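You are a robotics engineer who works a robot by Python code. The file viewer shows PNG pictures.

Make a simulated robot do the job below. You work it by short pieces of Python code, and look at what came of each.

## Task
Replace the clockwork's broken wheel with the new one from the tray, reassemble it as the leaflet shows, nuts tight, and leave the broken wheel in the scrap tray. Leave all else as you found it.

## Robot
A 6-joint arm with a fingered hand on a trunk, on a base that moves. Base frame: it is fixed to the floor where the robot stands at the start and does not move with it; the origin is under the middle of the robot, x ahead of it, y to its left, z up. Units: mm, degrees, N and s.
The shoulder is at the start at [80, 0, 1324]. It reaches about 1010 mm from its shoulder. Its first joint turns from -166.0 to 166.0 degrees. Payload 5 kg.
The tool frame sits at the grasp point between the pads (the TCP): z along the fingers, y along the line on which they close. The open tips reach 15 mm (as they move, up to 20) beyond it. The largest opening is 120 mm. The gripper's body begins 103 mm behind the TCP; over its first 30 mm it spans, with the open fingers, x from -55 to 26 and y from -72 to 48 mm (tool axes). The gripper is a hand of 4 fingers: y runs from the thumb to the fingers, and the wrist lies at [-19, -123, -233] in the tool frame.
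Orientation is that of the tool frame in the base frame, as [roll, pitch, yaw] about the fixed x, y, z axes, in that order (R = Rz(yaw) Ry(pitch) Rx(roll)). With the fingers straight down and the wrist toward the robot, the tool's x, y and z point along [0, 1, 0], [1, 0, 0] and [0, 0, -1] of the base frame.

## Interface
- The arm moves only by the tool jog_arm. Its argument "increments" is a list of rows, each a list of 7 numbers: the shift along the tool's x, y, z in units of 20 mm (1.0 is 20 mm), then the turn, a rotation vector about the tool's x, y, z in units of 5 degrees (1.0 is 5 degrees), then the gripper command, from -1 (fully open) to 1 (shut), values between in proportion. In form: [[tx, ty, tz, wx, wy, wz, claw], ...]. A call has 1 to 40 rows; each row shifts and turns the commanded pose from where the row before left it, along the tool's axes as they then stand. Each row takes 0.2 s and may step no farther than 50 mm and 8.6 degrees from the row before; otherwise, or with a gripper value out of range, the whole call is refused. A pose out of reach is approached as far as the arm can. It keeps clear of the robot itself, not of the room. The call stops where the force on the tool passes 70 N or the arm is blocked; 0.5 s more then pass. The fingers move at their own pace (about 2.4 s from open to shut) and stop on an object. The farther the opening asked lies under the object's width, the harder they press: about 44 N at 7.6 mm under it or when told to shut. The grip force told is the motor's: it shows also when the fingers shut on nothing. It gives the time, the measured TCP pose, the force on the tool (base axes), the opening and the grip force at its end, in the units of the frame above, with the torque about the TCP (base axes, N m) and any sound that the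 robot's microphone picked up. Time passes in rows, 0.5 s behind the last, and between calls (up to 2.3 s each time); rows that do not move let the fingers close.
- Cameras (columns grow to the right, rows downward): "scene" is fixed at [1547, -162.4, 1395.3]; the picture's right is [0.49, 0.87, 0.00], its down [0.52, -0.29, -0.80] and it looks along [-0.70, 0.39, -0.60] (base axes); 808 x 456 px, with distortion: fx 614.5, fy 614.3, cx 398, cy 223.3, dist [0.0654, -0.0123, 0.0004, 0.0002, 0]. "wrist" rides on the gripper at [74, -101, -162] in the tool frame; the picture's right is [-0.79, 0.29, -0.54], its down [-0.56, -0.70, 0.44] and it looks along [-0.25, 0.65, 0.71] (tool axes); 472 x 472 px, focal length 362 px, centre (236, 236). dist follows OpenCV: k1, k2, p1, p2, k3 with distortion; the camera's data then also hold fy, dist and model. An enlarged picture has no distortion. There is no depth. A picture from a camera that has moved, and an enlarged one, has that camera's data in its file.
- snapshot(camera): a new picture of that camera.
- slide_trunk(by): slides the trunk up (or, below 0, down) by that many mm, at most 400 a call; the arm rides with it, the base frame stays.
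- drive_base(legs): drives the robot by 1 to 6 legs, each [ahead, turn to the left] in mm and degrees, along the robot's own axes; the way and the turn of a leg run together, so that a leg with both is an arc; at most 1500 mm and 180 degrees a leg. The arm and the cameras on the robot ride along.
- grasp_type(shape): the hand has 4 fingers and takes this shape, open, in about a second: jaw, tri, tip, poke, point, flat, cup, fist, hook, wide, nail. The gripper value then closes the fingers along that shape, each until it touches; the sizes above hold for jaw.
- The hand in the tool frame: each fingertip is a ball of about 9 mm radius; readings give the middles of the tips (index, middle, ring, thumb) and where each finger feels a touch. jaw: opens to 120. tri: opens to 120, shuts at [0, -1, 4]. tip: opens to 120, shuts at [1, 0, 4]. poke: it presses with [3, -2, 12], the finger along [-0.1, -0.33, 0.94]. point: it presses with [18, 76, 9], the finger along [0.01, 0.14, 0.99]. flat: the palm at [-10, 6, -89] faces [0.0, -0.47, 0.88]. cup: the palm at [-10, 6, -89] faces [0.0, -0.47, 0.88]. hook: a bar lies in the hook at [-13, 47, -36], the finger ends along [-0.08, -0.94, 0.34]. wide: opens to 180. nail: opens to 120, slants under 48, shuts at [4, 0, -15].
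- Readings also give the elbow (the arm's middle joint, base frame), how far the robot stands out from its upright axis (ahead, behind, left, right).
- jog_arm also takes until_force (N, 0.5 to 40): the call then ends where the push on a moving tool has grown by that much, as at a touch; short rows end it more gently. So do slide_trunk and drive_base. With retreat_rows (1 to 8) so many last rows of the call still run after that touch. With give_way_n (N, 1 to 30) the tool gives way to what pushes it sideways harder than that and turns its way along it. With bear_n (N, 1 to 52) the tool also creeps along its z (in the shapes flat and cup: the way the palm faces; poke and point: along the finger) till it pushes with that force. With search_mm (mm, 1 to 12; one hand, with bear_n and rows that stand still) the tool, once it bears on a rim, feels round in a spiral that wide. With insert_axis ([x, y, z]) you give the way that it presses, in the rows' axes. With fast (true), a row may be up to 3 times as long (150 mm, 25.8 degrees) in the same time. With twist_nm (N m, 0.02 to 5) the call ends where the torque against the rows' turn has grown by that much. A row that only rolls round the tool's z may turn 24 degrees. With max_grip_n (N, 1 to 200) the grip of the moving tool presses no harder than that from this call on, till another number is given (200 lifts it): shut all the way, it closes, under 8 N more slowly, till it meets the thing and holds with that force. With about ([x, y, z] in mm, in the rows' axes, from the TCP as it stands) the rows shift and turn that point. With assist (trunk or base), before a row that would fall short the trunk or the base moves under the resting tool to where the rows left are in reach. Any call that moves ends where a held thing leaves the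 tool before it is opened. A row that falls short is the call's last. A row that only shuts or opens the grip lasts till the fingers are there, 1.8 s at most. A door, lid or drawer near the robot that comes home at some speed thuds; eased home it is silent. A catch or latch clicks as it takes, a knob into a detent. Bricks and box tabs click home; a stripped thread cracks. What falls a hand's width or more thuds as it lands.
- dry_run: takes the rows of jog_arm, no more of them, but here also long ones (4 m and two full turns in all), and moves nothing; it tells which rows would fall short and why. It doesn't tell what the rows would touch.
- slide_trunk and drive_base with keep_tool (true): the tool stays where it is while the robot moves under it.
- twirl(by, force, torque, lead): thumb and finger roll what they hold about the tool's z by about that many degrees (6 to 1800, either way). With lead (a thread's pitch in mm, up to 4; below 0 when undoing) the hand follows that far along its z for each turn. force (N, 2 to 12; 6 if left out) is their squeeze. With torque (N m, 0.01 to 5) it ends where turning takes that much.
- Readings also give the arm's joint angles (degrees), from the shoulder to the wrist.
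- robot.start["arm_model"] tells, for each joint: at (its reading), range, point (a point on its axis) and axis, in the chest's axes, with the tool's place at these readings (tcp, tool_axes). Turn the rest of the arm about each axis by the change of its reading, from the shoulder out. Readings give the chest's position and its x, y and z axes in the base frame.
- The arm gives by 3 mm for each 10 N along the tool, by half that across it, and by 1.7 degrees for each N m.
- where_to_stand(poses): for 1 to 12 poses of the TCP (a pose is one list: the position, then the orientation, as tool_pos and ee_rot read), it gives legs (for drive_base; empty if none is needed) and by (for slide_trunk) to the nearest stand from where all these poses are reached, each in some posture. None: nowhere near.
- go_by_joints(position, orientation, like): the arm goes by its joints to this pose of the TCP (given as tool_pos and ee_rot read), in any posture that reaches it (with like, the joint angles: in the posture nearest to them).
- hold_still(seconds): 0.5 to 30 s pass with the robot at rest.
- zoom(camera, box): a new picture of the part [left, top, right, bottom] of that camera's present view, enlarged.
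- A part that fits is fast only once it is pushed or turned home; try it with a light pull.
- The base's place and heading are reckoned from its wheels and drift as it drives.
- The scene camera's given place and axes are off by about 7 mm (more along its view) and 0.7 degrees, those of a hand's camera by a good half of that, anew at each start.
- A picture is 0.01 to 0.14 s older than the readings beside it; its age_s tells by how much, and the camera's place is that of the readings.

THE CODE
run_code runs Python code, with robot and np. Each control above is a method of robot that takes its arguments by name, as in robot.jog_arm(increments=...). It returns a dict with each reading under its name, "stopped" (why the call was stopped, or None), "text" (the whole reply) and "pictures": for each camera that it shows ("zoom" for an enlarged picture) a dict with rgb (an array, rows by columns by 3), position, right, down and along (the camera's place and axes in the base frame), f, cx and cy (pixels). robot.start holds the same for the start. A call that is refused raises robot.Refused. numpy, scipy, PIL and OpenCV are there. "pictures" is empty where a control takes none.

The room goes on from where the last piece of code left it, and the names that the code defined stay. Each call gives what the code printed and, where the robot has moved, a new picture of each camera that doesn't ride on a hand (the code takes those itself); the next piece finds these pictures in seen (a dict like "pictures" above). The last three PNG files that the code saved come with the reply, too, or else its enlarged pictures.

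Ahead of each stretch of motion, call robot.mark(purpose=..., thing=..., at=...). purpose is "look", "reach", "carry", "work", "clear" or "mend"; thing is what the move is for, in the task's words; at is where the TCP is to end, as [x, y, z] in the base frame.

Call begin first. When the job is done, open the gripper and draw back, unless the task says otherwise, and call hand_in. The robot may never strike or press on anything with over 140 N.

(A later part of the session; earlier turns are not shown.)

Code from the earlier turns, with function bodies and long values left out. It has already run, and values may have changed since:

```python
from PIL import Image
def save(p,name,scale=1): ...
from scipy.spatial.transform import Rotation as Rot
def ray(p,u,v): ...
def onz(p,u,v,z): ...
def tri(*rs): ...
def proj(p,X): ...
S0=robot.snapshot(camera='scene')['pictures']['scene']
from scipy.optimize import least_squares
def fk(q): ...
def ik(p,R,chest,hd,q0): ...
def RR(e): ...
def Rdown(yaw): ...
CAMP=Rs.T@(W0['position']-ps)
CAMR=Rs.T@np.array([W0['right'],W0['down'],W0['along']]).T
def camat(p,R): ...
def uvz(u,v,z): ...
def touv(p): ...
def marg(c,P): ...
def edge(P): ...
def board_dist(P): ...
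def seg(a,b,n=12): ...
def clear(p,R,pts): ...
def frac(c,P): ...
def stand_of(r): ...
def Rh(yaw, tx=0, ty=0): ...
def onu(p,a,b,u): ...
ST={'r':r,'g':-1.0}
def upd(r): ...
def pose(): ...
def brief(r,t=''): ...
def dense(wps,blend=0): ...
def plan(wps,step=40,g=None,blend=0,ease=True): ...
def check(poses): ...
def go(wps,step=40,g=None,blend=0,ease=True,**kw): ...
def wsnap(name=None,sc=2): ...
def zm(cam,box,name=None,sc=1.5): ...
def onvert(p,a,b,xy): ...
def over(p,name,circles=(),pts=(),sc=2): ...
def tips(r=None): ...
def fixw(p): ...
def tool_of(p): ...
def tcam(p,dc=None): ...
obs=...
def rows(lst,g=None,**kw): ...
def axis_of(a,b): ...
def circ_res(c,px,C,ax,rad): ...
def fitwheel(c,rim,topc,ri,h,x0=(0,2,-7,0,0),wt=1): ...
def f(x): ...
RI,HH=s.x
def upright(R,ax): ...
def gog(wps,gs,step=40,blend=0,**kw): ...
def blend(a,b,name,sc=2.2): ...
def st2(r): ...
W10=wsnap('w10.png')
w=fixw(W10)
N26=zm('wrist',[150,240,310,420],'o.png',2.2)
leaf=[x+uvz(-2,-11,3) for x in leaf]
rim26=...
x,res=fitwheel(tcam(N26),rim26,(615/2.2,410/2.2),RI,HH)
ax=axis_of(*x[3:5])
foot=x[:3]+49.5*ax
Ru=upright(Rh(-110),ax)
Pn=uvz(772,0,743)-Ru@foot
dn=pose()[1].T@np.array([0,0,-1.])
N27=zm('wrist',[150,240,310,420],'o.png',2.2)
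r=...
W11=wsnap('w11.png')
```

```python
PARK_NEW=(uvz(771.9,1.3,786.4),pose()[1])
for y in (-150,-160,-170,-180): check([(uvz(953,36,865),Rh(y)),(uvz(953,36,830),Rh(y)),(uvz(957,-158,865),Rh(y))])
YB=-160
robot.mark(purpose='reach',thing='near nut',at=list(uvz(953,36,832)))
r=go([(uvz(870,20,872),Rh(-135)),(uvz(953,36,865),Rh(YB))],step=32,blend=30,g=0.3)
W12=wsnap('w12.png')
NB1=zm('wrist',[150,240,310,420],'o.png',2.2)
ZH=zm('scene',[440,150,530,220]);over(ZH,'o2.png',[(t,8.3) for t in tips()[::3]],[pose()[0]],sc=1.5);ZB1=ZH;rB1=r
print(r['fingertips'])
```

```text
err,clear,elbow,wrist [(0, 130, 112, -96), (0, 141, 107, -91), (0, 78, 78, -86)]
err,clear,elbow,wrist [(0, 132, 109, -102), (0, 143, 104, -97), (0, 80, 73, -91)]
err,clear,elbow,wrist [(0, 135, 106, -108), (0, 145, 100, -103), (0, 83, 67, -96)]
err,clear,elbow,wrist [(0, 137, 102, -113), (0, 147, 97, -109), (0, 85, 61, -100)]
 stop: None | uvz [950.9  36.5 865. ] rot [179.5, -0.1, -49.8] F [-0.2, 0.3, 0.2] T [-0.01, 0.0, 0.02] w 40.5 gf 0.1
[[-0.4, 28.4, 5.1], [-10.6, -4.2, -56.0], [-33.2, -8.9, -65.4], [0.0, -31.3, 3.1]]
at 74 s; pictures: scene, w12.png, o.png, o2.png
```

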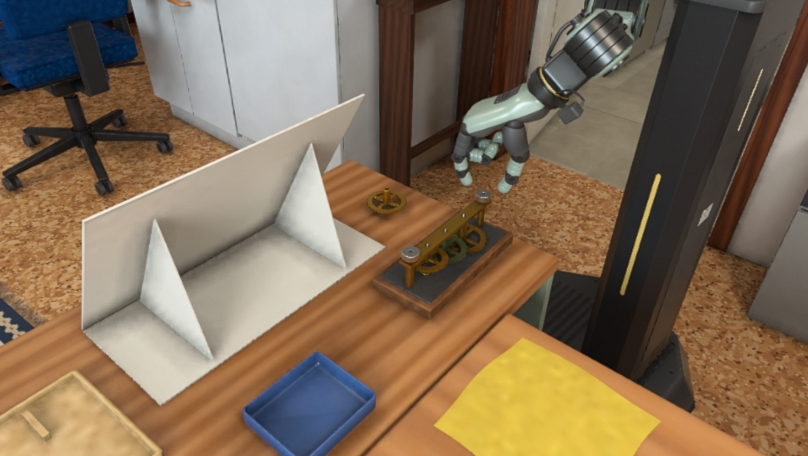

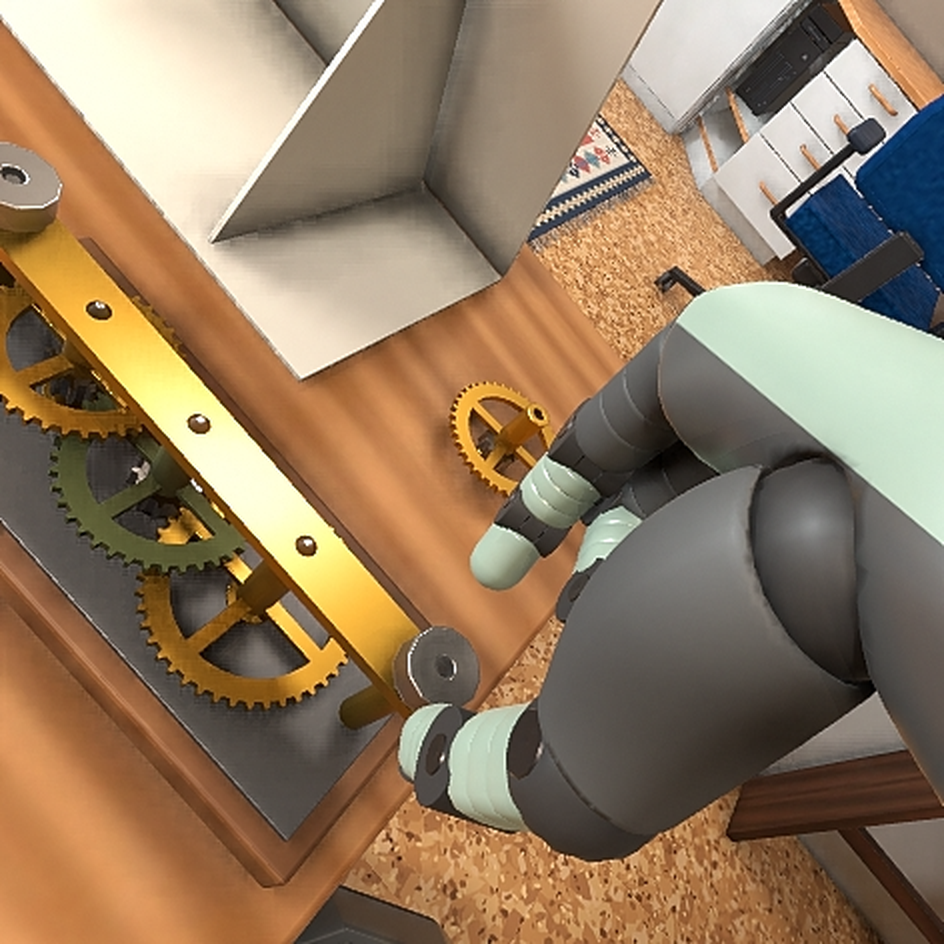

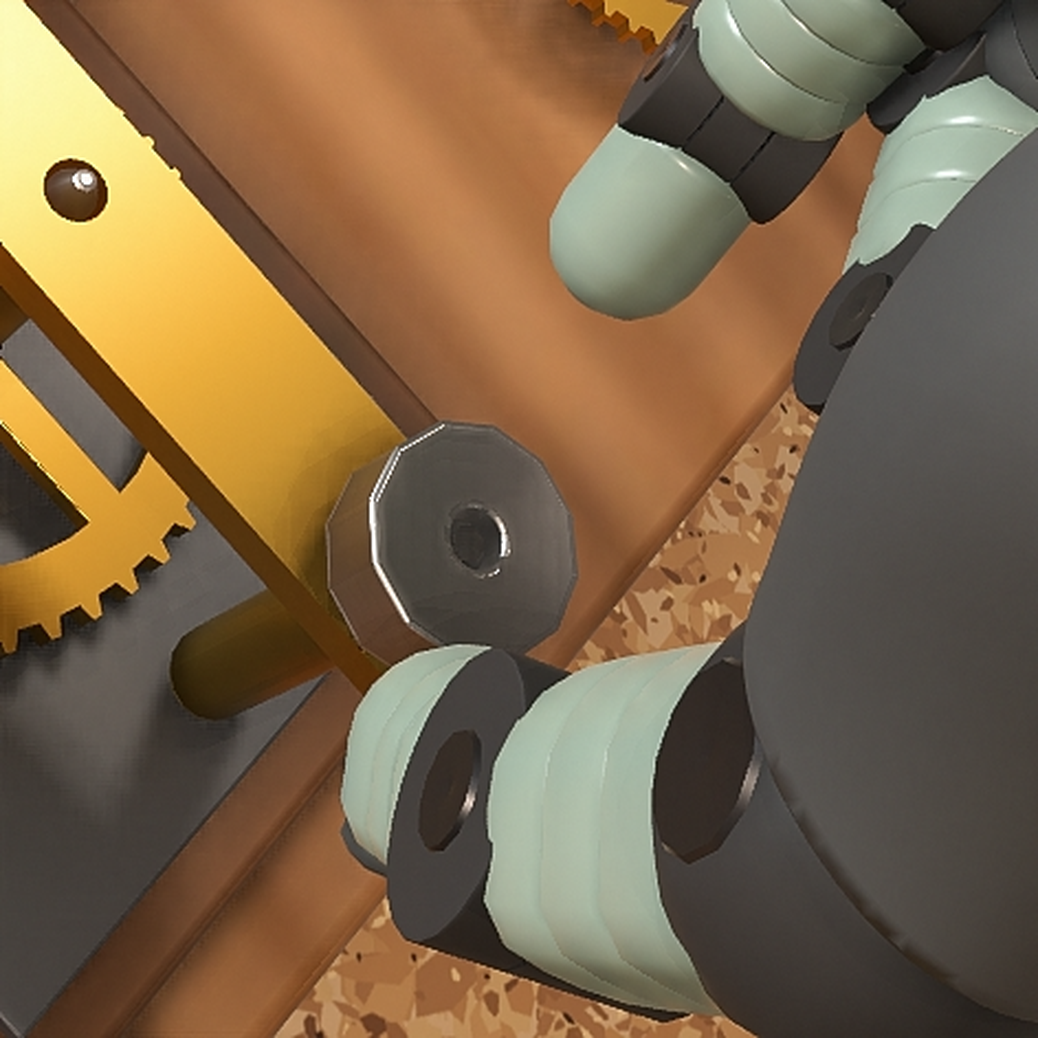

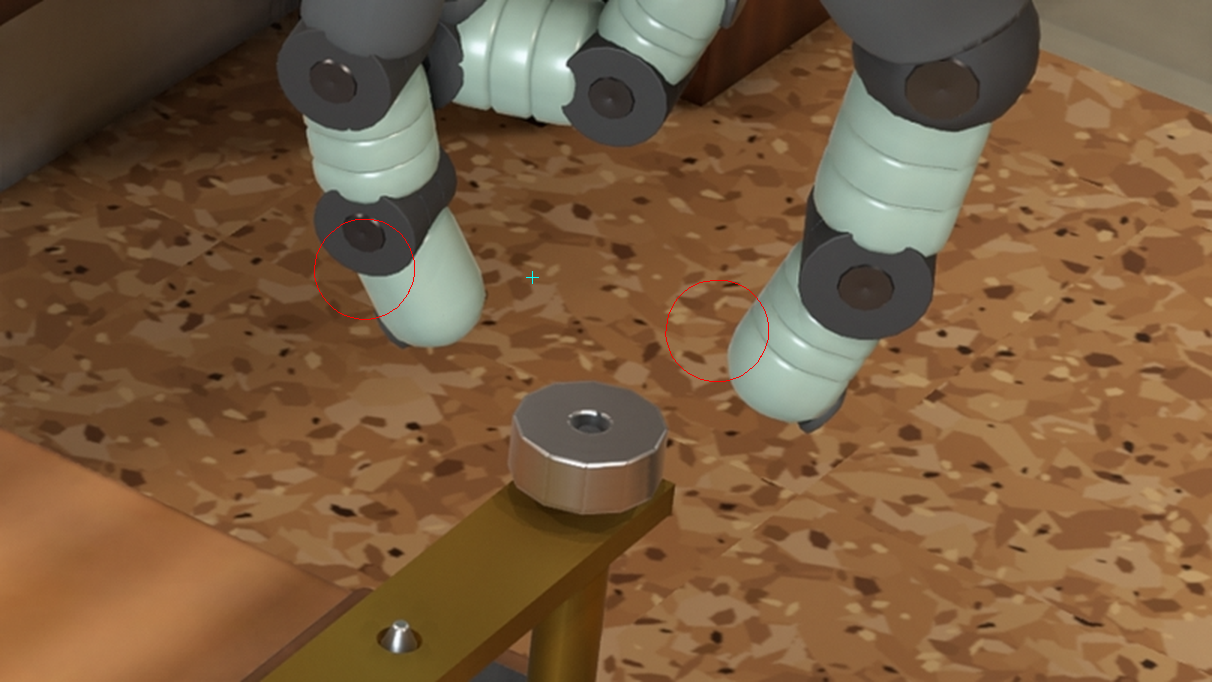

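```python
def crops(cam,pts,half,name,cell=330):
    ims=[];ps=[]
    for (a,b) in pts:
        W,Hh_=(472,472) if cam=='wrist' else (808,456)
        a=min(max(a,half),W-half);b=min(max(b,half),Hh_-half)
        p=zm(cam,[a-half,b-half,a+half,b+half]);h,w=p['rgb'].shape[:2];m=min(h,w);x0=(w-m)//2
        s=cell/m;im=Image.fromarray(p['rgb'][:m,x0:x0+m]).resize((cell,cell),Image.LANCZOS)
        q=dict(p);q['f']=p['f']*s;q['cx']=(p['cx']-x0)*s;q['cy']=p['cy']*s;q['rgb']=np.array(im);ps.append(q);ims.append(im)
    n=len(ims);cols=min(n,3);rws=(n+cols-1)//cols
    out=Image.new('RGB',(cols*cell,rws*cell))
    for i,im in enumerate(ims): out.paste(im,((i%cols)*cell,(i//cols)*cell))
    out.save(name);return ps
cw=crops('wrist',[(20,88),(50,155),(100,211),(153,272),(222,333),(268,207),(151,189),(145,418),(106,120)],20,'cw.png')
cs=crops('scene',[(410,251),(427,244),(445,230),(463,215),(483,194),(386,190),(384,246),(507,234),(345,267)],12,'cs.png')
```

```text
at 74 s; pictures: cw.png, cs.png
```

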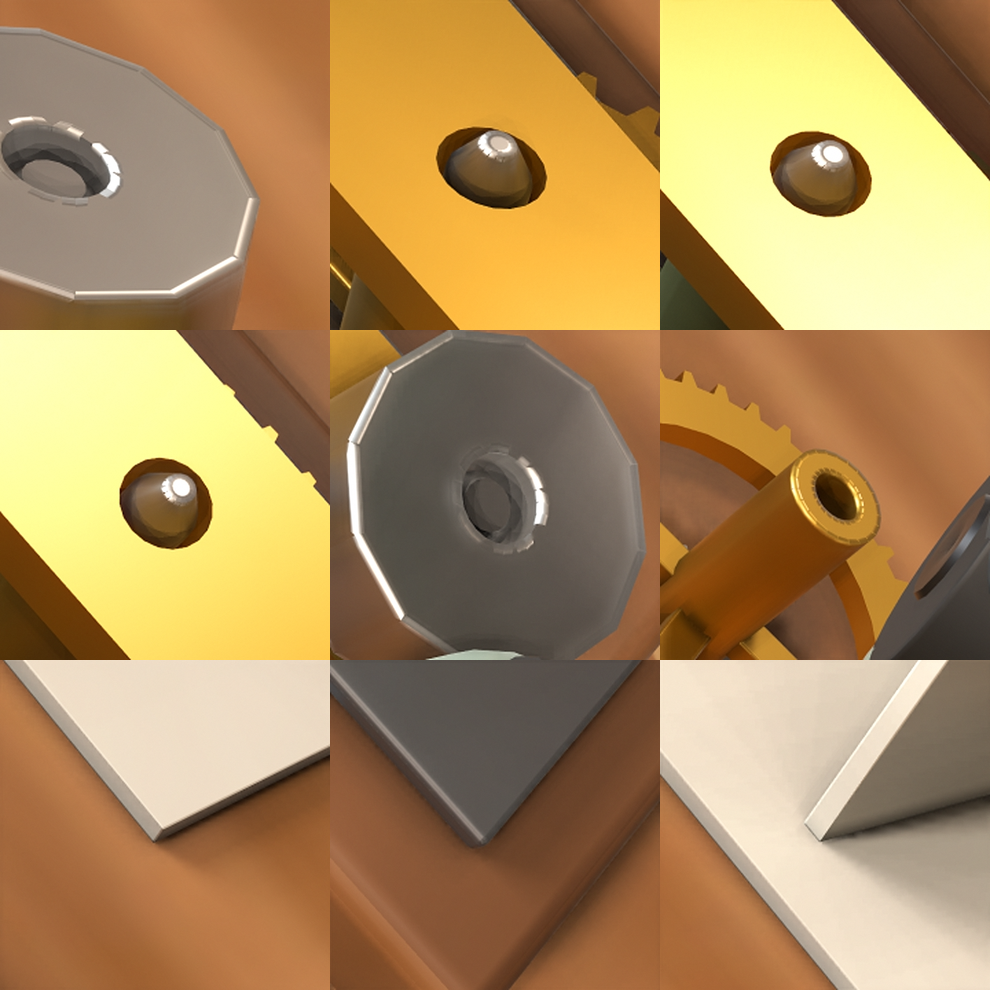

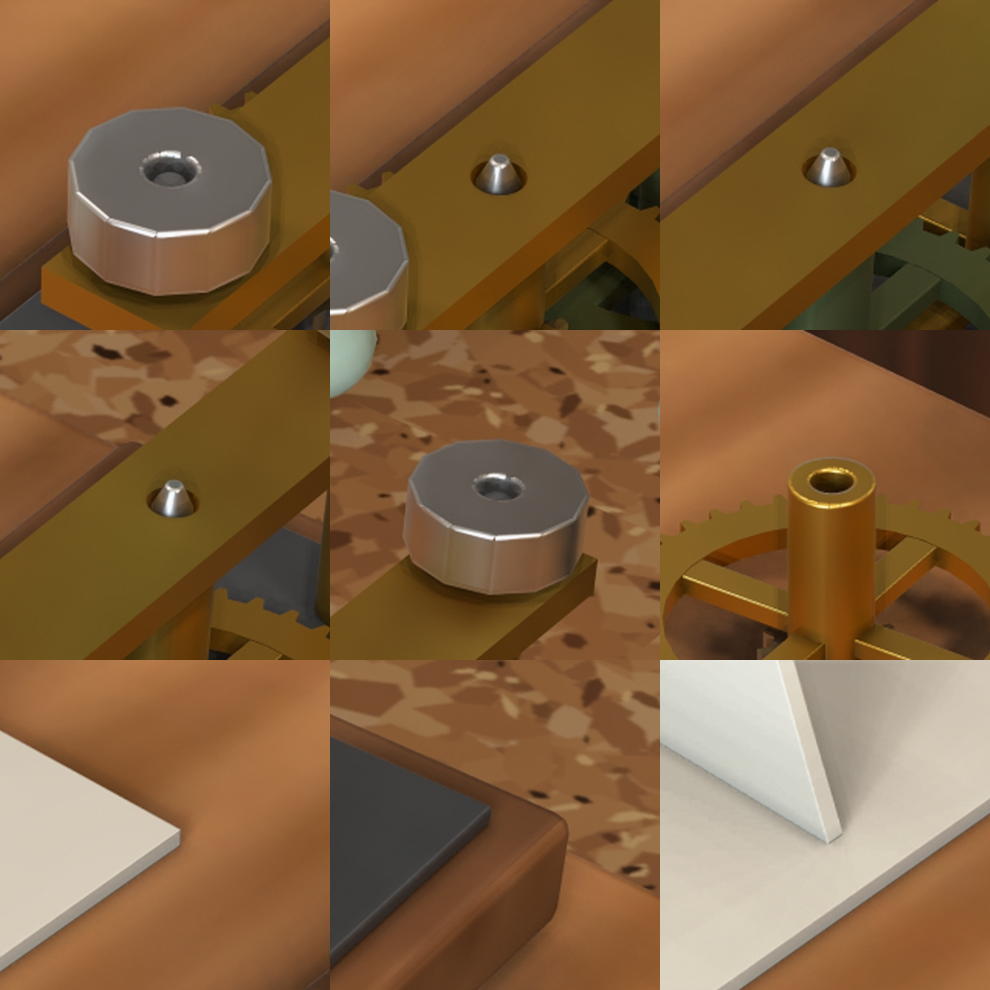

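```python
def nrm(p,a,b):
    o,d=ray(p,a,b);v=np.array([d@p['right'],d@p['down'],d@p['along']]);return v[:2]/v[2]
SH={};OW=[];OS=[];OT=[];OST=[]
def addshot(name,p,r=None):
    t,R=tool_of(p)
    if r is not None:
        t=(t+np.array(r['tool_pos']))/2;R2=RR(r['ee_rot']);R=R@Rot.from_rotvec(Rot.from_matrix(R.T@R2).as_rotvec()/2).as_matrix()
    SH[name]=(t,R)
def ow(shot,lm,p,a,b,s=1): OW.append((shot,lm,nrm(p,a,b),s*0.0008))
def os_(lm,p,a,b,s=1): OS.append((lm,nrm(p,a,b),s*0.0002))
def cell(ps,i,a,b): return ps[i],a-(i%3)*330,b-(i//3)*330
addshot('B1',W12,rB1);addshot('w10',W10,dict(tool_pos=uvz(766.6,76.6,858.6),ee_rot=[-179.9,0,5.2]));addshot('w11',W11,dict(tool_pos=uvz(773.5,1.4,845.6),ee_rot=[178.1,-1.2,-0.3]));addshot('n27',N27,dict(tool_pos=uvz(771.9,1.4,786.4),ee_rot=[178.0,-1.1,-0.3]))
names=['nutA','p1','p2','p3','nutB','newhub','stand','plate','gus']
for i,(n,a,b) in enumerate(zip(names,[(54,160),(498,143),(832,154),(181,487),(501,498),(837,496),(163,828),(486,839),(823,840)],[(171,167),(499,159),(830,152),(175,484),(499,486),(832,480),(180,830),(489,807),(843,834)])):
    ow('B1',n,*cell(cw,i,*a));os_(n,*cell(cs,i,*b))
ow('w10','stand',W10,233/2,321/2,3);ow('w10','gus',W10,298/2,223/2,3);ow('w10','p1',W10,31/2,7/2,4)
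ow('w11','stand',W11,182/2,463/2,3);ow('w11','gus',W11,247/2,321/2,3);ow('w11','newhub',W11,390/2,684/2,3)
ow('w10','h10',N26,615/2.2,410/2.2);os_('h10',zm('scene',[340,70,480,220]),650/1.6,324/1.6,2)
ow('n27','h27',N27,615/2.2,410/2.2);os_('h27',zm('scene',[360,150,450,220]),338/1.2,301/1.2,1.5)
for p,px,X in obs: OT.append((np.array(X),nrm(p,px[0]/2.2,px[1]/2.2),0.003))
OT.append((np.array([0.3,29.3,5]),nrm(NB1,627/2.2,242/2.2),0.003))
OST.append(('B1',np.array([0.3,29.3,5]),nrm(ZB1,438/1.5,300/1.5),0.0008));OST.append(('B1',np.array([0,-30.3,3.2]),nrm(ZB1,783/1.5,367/1.5),0.0008))
LM0={'nutA':uvz(957,-158,833),'p1':uvz(957,-119,826),'p2':uvz(957,-73,826),'p3':uvz(955,-23,826),'nutB':uvz(953,36,833),'newhub':uvz(772,0,791),'stand':uvz(847,-93,745),'plate':uvz(1000,55,765),'gus':uvz(835,-160,745),'h10':uvz(766,73,863),'h27':uvz(772,0,791)}
SC0=(np.array(S0['position']),np.array([S0['right'],S0['down'],S0['along']]).T)
SAMEZ=[('nutA','nutB'),('p1','p2'),('p2','p3'),('stand','gus')];LPRI=[]
CAL={}
def rv(x): return Rot.from_rotvec(x).as_matrix()
def solve(verbose=True):
    sn=list(SH);ln=list(LM0)
    def unpack(x):
        wp=CAMP+x[0:3];wR=CAMR@rv(x[3:6]/200);sp=SC0[0]+x[6:9];sR=SC0[1]@rv(x[9:12]/1000)
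        sh={n:(SH[n][0]+x[12+6*i:15+6*i],SH[n][1]@rv(x[15+6*i:18+6*i]/200)) for i,n in enumerate(sn)}
        k=12+6*len(sn);lm={n:LM0[n]+x[k+3*i:k+3*i+3] for i,n in enumerate(ln)}
        return wp,wR,sp,sR,sh,lm
    def pj(R,p,X): v=R.T@(X-p);return v[:2]/v[2]
    def f(x):
        wp,wR,sp,sR,sh,lm=unpack(x);o=[]
        for s,l,u,sg in OW: t,R=sh[s];o.append((pj(wR,wp,R.T@(lm[l]-t))-u)/sg)
        for l,u,sg in OS: o.append((pj(sR,sp,lm[l])-u)/sg)
        for X,u,sg in OT: o.append((pj(wR,wp,X)-u)/sg)
        for s,X,u,sg in OST: t,R=sh[s];o.append((pj(sR,sp,t+R@X)-u)/sg)
        o+=[x[0:3]/4,x[3:6]/200/np.radians(.45),x[6:9]/20,x[9:12]/1000/np.radians(1.2)]
        for i in range(len(sn)): o+=[x[12+6*i:15+6*i]/.6,x[15+6*i:18+6*i]/200/np.radians(.2)]
        o.append(np.array([(lm[a][2]-lm[b][2])/.15 for a,b in SAMEZ]))
        k=12+6*len(sn);o.append(x[k:]/100)
        return np.concatenate(o)
    s=least_squares(f,np.zeros(12+6*len(sn)+3*len(ln)),loss='soft_l1',f_scale=2)
    wp,wR,sp,sR,sh,lm=unpack(s.x);CAL.update(wp=wp,wR=wR,sp=sp,sR=sR,sh=sh,lm=lm)
    if verbose:
        print('cost',round(s.cost,1),'wrist',s.x[0:3],np.degrees(s.x[3:6]/200).round(2).tolist(),'scene',s.x[6:9],np.degrees(s.x[9:12]/1000).round(2).tolist())
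        print('resW',[(o[0],o[1],s.fun[2*i:2*i+2].round(1).tolist()) for i,o in enumerate(OW) if abs(s.fun[2*i:2*i+2]).max()>1.5])
        n=2*len(OW);print('resS',abs(s.fun[n:n+2*len(OS)]).max().round(1),'tips',s.fun[n+2*len(OS):n+2*(len(OS)+len(OT)+len(OST))])
        for n in ln: print(n,touv(lm[n]),end='; ')
        print()
solve()
t,R=CAL['sh']['B1'];print('tool',touv(t),'nutB in tool',R.T@(CAL['lm']['nutB']-t))
```

```text
cost 12.2 wrist [ 4.8  1.9 -0.4] [0.17, -0.23, -0.15] scene [-16.1 -20.1   3.5] [-0.11, 0.78, -0.61]
resW [('w10', 'stand', [1.6, 0.1]), ('w11', 'gus', [-1.6, 0.2])]
resS 0.7 tips [-0.4 -0.4 -0.3  0.5 -0.7  0.3 -0.7  0.7  0.3 -0.6 -1.4 -0.6  0.5 -1.1]
nutA [ 954.6 -155.9  840.2]; p1 [ 953.2 -114.3  829. ]; p2 [951.8 -67.5 829. ]; p3 [950.3 -16.7 829. ]; nutB [948.5  39.  840.2]; newhub [774.2  -1.4 792.1]; stand [848.  -88.7 751.6]; plate [993.7  52.2 774.8]; gus [ 837.1 -170.8  751.6]; h10 [766.3  72.5 863.7]; h27 [773.4  -1.7 792.2]; 
tool [950.9  35.8 865.4] nutB in tool [-3.8  0.9 25.3]
at 74 s; pictures: 198_zoom.png, 199_zoom.png
```

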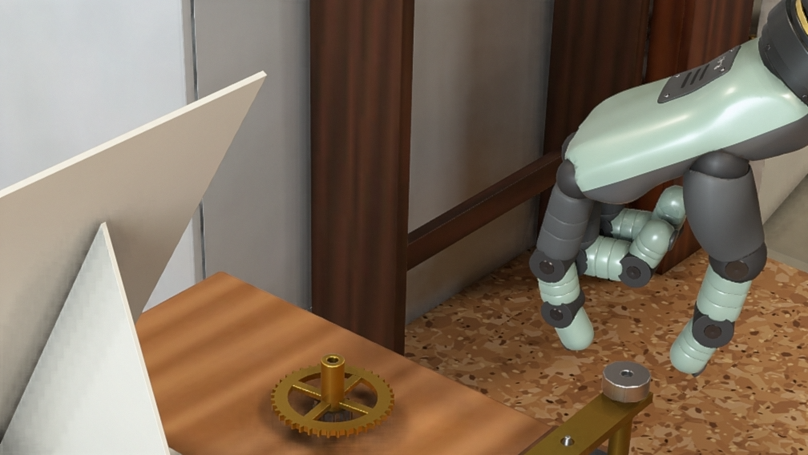

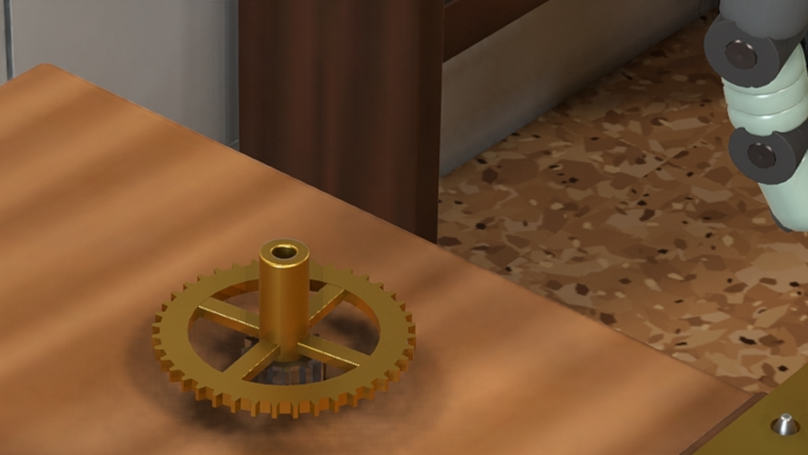

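```python
def tcam(p,dc=None):
    q=dict(p);q['position']=CAL['wp'];q['right'],q['down'],q['along']=CAL['wR'].T;return q
def scam(p):
    q=dict(p);q['position']=CAL['sp'];q['right'],q['down'],q['along']=CAL['sR'].T;return q
def wcam(p,t,R):
    q=dict(p);q['position']=t+R@CAL['wp'];q['right'],q['down'],q['along']=(R@CAL['wR']).T;return q
def fixw(p): return wcam(p,*tool_of(p))
for s,l in (('n27','h27'),('w10','h10')):
    t,R=CAL['sh'][s];print(R.T@(CAL['lm'][l]-t))
t,R=CAL['sh']['B1'];nb=R.T@(CAL['lm']['nutB']-t);d=nb-np.array([0.8,0.3,0.0])
rot=np.degrees(Rot.from_matrix(R.T@Rh(YB)).as_rotvec());print(d,rot)
r=rows([np.r_[d*[.6,.6,.3],rot],d*[.4,.4,.4],d*[0,0,.3]]);rB2=r;print(r['fingertips'],r.get('touch'))
NB2=zm('wrist',[190,260,300,370],'o.png',2)
ZB2=zm('scene',[450,170,520,215]);save(ZB2,'o2.png',1.5)
```

```text
[ 0.8  3.2 -5.9]
[ 0.2  4.  -4.6]
[-4.6  0.6 25.3] [0.4 0.  0.2]
 stop: None | uvz [950.   42.6 840.8] rot [-179.6, -0.2, -49.9] F [0.2, -0.3, -0.1] T [0.0, 0.01, 0.02] w 40.5 gf 0.1
[[-0.4, 28.4, 5.1], [-10.6, -4.2, -56.0], [-33.2, -8.9, -65.4], [0.0, -31.3, 3.1]] None
at 75 s; pictures: scene, o.png, o2.png
```

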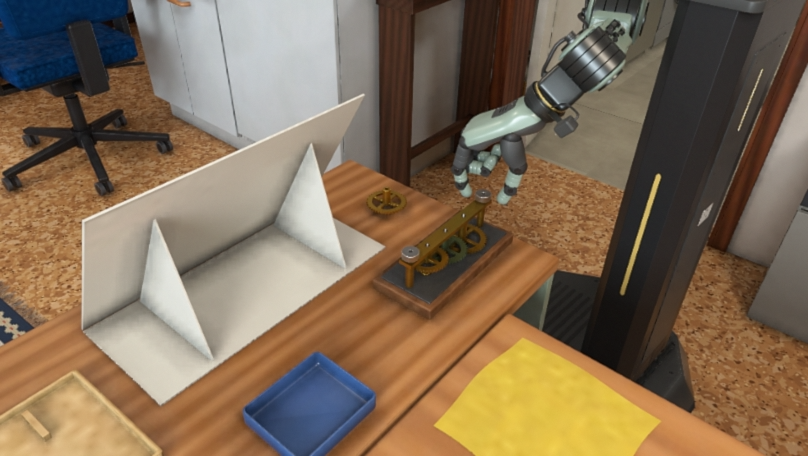

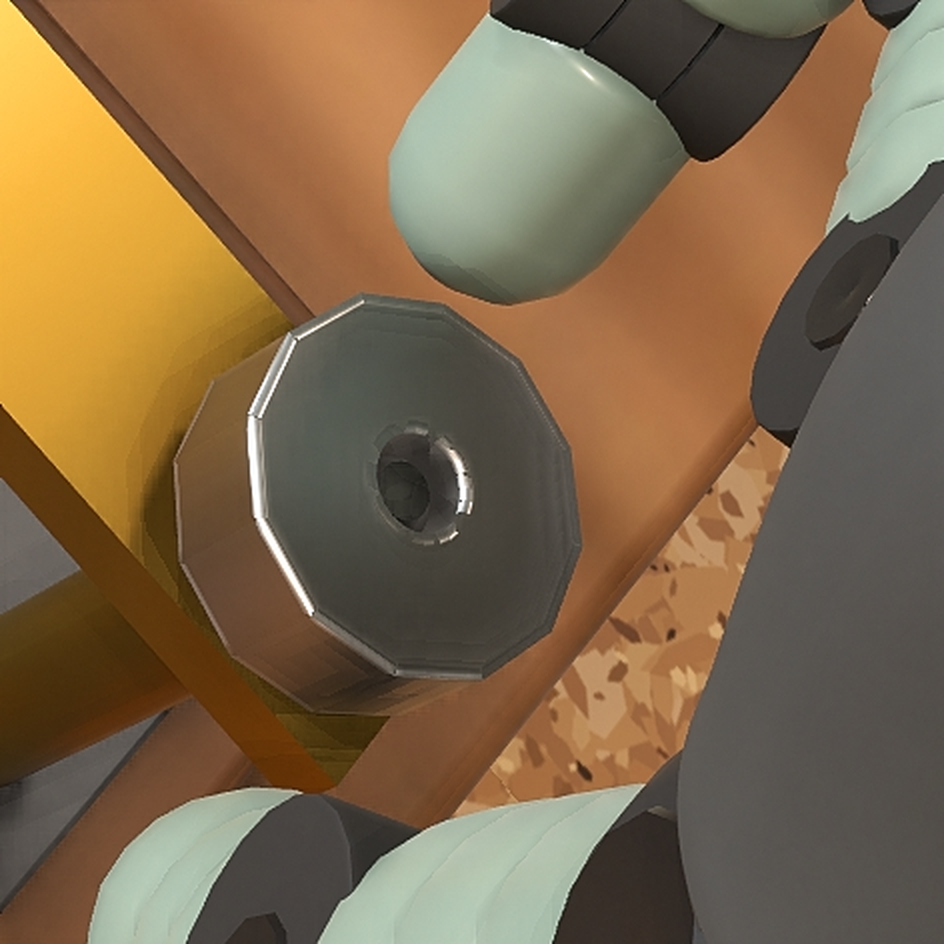

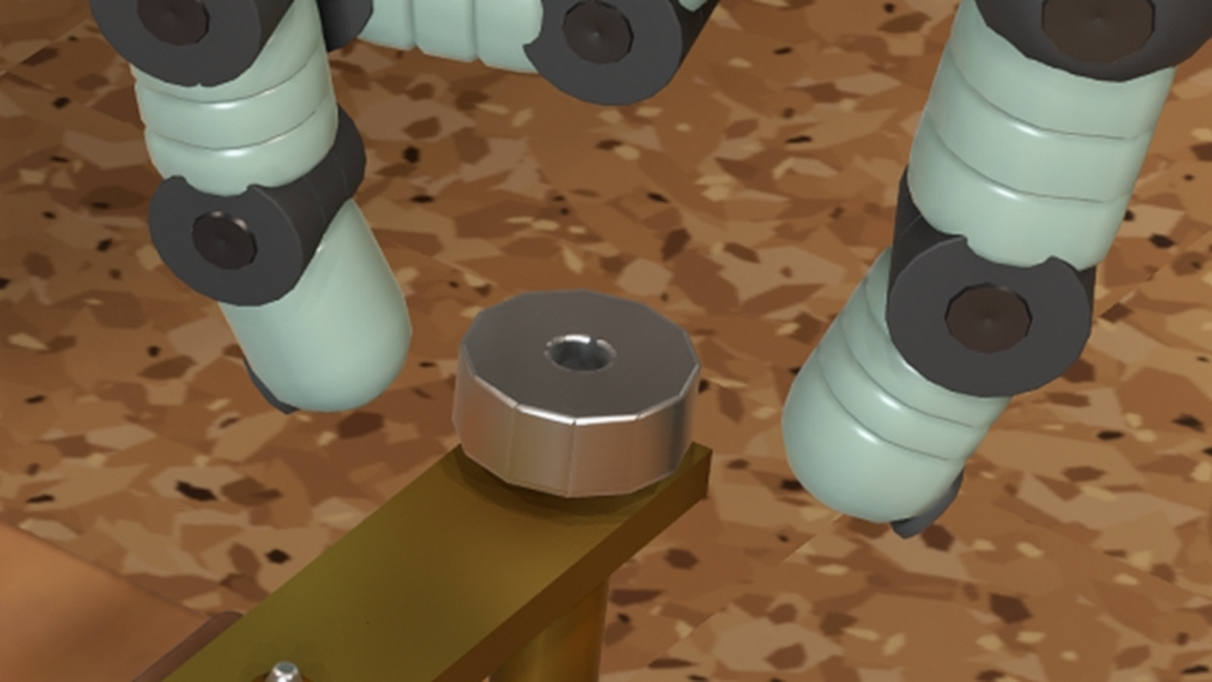

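```python
addshot('B2',NB2,rB2);ow('B2','nutB',NB2,420/2,484/2)
OST.append(('B2',np.array([0.3,29.3,5]),nrm(ZB2,333/1.5,333/1.5),0.0006));OST.append(('B2',np.array([0,-30.3,3.2]),nrm(ZB2,872/1.5,433/1.5),0.0006))
solve();t,R=CAL['sh']['B2'];nb=R.T@(CAL['lm']['nutB']-t);print('nut in tool',nb)
robot.mark(purpose='work',thing='near nut',at=list(CAL['lm']['nutB']+[0,0,10]))
if np.hypot(nb[0]-.8,nb[1]-.5)>1.2: r=rows([(nb[0]-.8,nb[1]-.5,0)])
r=upd(robot.twirl(by=-360,force=8,lead=-1.5));print(r['text'])
NB3=zm('wrist',[190,260,300,370],'o.png',2)
ZB3=zm('scene',[450,170,520,215]);save(ZB3,'o2.png',1.5)
```

```text
cost 13.5 wrist [ 4.8  1.6 -1. ] [0.19, -0.29, -0.19] scene [-14.7 -19.8   4.6] [-0.12, 0.75, -0.67]
resW [('w10', 'stand', [1.6, 0.1]), ('w11', 'gus', [-1.6, 0.1])]
resS 0.7 tips [-0.4 -0.3 -0.4  0.5 -0.8  0.4 -0.8  0.8  0.2 -0.5 -1.5 -0.4  0.2 -0.8
 -0.1 -0.1  0.1 -0.7]
nutA [ 955.1 -155.7  840.6]; p1 [ 953.8 -114.   829.4]; p2 [952.3 -67.1 829.4]; p3 [950.7 -16.3 829.4]; nutB [948.9  39.5 840.6]; newhub [774.4  -1.2 792.4]; stand [848.4 -88.5 751.9]; plate [994.1  52.7 775.2]; gus [ 837.6 -170.7  751.8]; h10 [766.5  72.7 864.2]; h27 [773.6  -1.5 792.6]; 
nut in tool [1.2 1.6 0.3]
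 stop: None | uvz [948.1  41.  840.4] rot [-179.6, -0.3, -49.9] F [-0.5, 0.1, 0.3] T [0.0, 0.01, 0.0] w 40.5 gf 0.0
time: 100.9
tool_pos: [876.8, 350.1, 841.7]
ee_rot: [179.6, 1.0, 34.4]
wrist_force: [-1.2, -1.3, 0.0]
mean force: [-1.7, -0.67, 0.0]
ft_torque: [0.0, 0.02, -0.01]
width: 0.1
finger_force: 7.8
shape: tip
fingertips: [[3.8, 3.9, 4.7], [-11.7, -4.6, -56.1], [-33.2, -8.9, -65.4], [-2.0, -9.9, 4.1]]
joint angles: [-83.9, -11.9, 0.0, 114.7, 15.0, -68.4, -26.2]
elbow: [738.7, 778.8, 1036.9]
trunk travel left (down, up): [-723.0, 117.0]
robot x, y, heading: [821.8, 756.0, -164.1]
stands out: [296.0, 296.0, 462.0, 338.0]
chest position: [819.6, 755.4, 1444.1]
chest axes: [[-0.9617, -0.2741, -0.0002], [0.2741, -0.9617, -0.0001], [-0.0001, -0.0002, 1.0]]
fingers rolled: -132.0
strokes: 3
stopped: the grip shut on nothing
at 101 s; pictures: scene, o.png, o2.png
```

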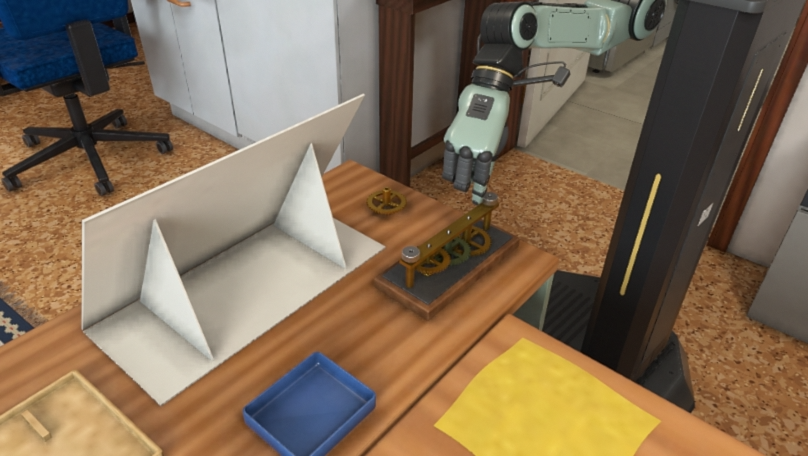

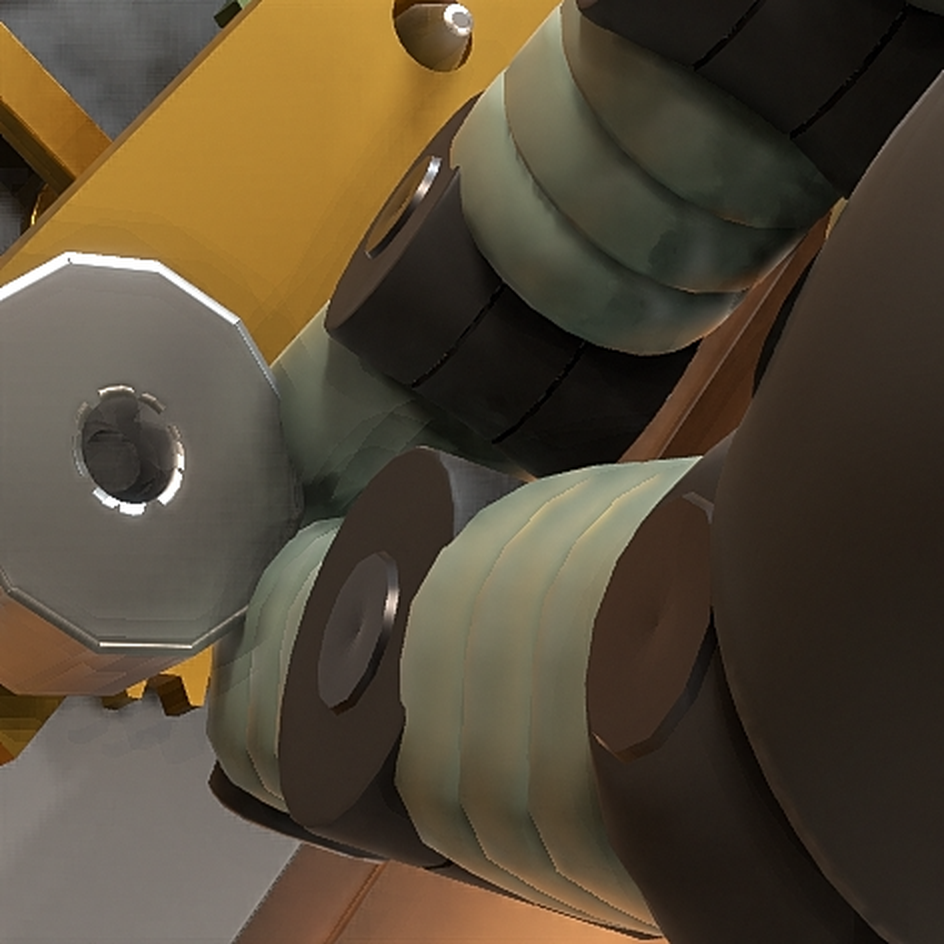

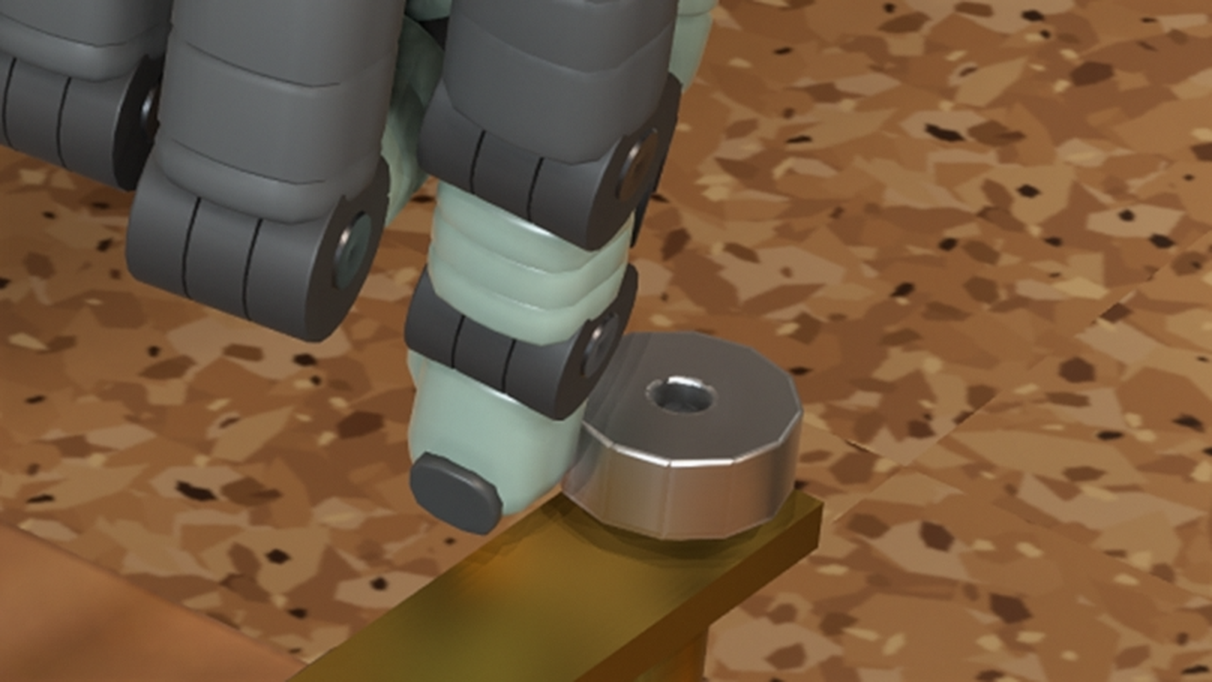

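```python
rB3=r
W13=wsnap('w13.png')
cs=crops('scene',[(410,251),(430,246),(449,232),(468,217),(491,197),(513,238)],12,'cs.png')
cw=crops('wrist',[(205,312),(242,262)],24,'cw.png')
```

```text
at 101 s; pictures: w13.png, cs.png, cw.png
```

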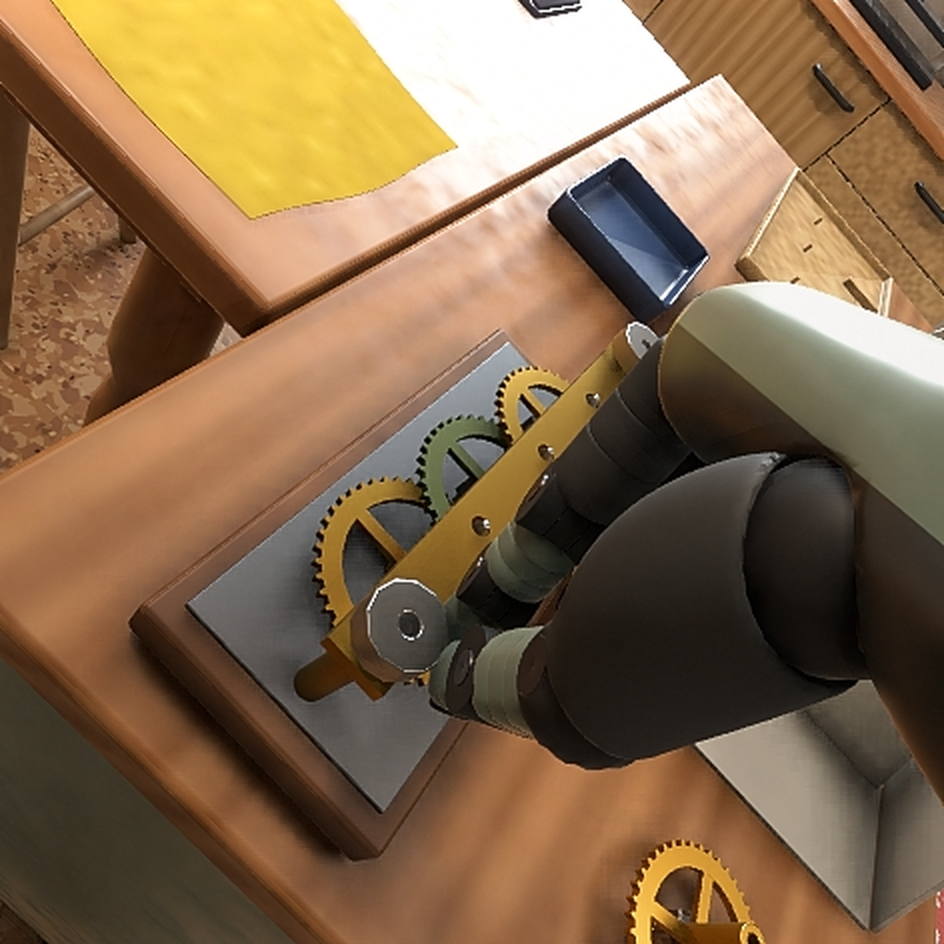

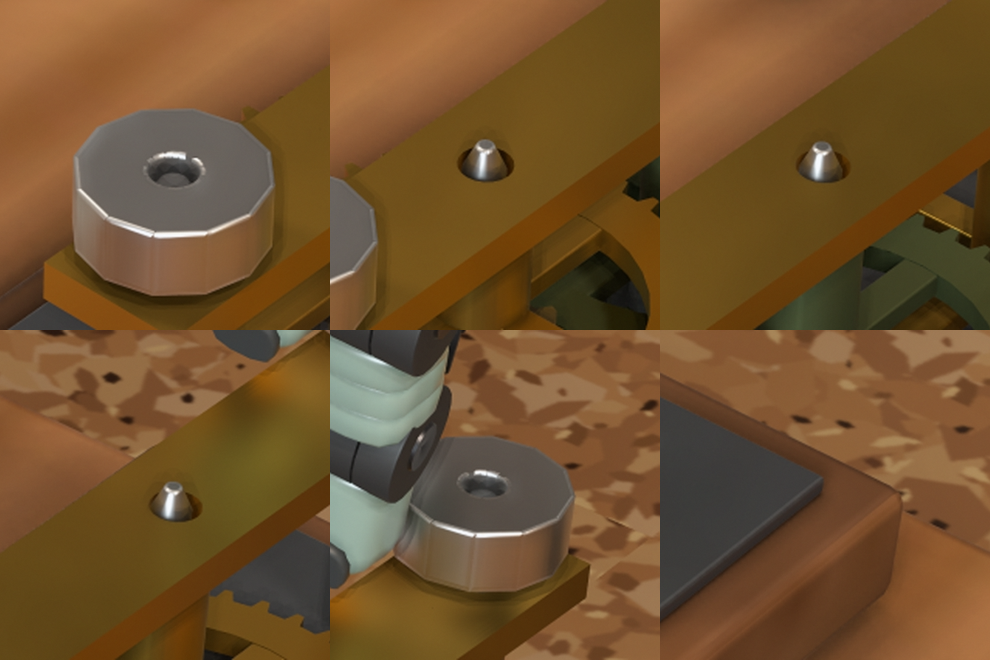

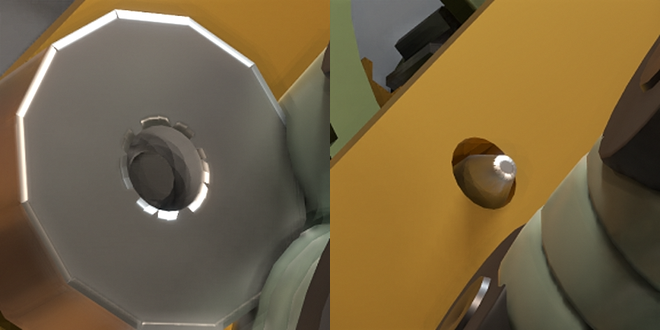

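```python
L0={k:v.copy() for k,v in CAL['lm'].items()}
def s_onz(p,a,b,z): return onz(scam(p),a,b,z)
def rigid(meas):
    A=np.array([L0[k][:2] for k in meas]);B=np.array([meas[k][:2] for k in meas]);a,b=A.mean(0),B.mean(0)
    H=(A-a).T@(B-b);th=np.arctan2(H[0,1]-H[1,0],H[0,0]+H[1,1]);Rm=np.array([[np.cos(th),-np.sin(th)],[np.sin(th),np.cos(th)]])
    out={k:np.r_[Rm@(L0[k][:2]-a)+b,L0[k][2]] for k in ('nutA','p1','p2','p3','nutB','plate')}
    print('turned',round(np.degrees(th),2),'res',[round(float(np.linalg.norm(out[k]-meas[k])),2) for k in meas]);return out
m={n:s_onz(*cell(cs,i,*px),L0[n][2]) for i,n,px in [(0,'nutA',(175,168)),(1,'p1',(486,145)),(2,'p2',(821,146)),(3,'p3',(173,485)),(5,'plate',(822,479))]}
CK=rigid(m);print({k:touv(v) for k,v in CK.items()})
c,a,b=cell(cs,4,482,483);print('nutB',touv(onvert(scam(c),a,b,CK['nutB'])))
addshot('B3',W13,rB3);t,R=SH['B3']
print(touv(onvert(wcam(cw[0],t,R),165,168,CK['nutB'])),tri(ray(wcam(cw[0],t,R),165,168),ray(scam(c),a,b)),touv(onz(wcam(cw[1],t,R),504-330,165,829.4)))
```

```text
turned -3.71 res [0.04, 0.19, 0.13, 0.34, 0.21]
{'nutA': array([ 955.5, -155.4,  840.6]), 'p1': array([ 956.8, -113.7,  829.4]), 'p2': array([958.4, -66.9, 829.4]), 'p3': array([960.1, -16. , 829.4]), 'nutB': array([961.9,  39.8, 840.6]), 'plate': array([1007.9,   50. ,  775.2])}
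nutB [961.5  39.5 840.8]
[961.5  39.9 838.1] (array([889.2, 366.9, 839.8]), [0.6, 0.6]) [960.5 -13.8 829.4]
at 101 s; pictures: none, as the robot has not moved
```

```python
robot.mark(purpose='mend',thing='near nut',at=list(CK['nutB']))
r=rows([(-2,0,-8),(0,0,-16)])
r=upd(robot.grasp_type(shape='tri'));ST['g']=-1
R=Rh(-178);Pb=CK['nutB']+R@np.array([0.3,-2.2,0])
check([(Pb+[0,0,14],R),(Pb,Rh(-130))])
r=go([(Pb+[0,0,16],R)],g=0.35,step=30);rB4=r;print(r['fingertips'])
NB4=zm('wrist',[180,260,300,380],'o.png',2)
ZB4=zm('scene',[455,165,525,210],'o2.png',1.5)
```

```text
stop: None | uvz [940.7  27.2 865.3] rot [179.5, 1.0, 34.4] F [0.6, 0.3, 0.6] T [-0.01, -0.01, 0.0] w 38.5 gf 0.1
err,clear,elbow,wrist [(0, 149, 101, -112), (0, 142, 113, -80)]
 stop: None | uvz [964.4  42.2 858.3] rot [179.9, -0.4, -68.1] F [-0.8, -0.1, 0.1] T [0.0, 0.0, -0.02] w 37.1 gf 0.0
[[11.1, 29.0, 4.9], [-11.7, 28.8, 3.1], [-34.0, -8.8, -64.7], [0.6, -29.3, 3.7]]
at 106 s; pictures: scene, o.png, o2.png
```

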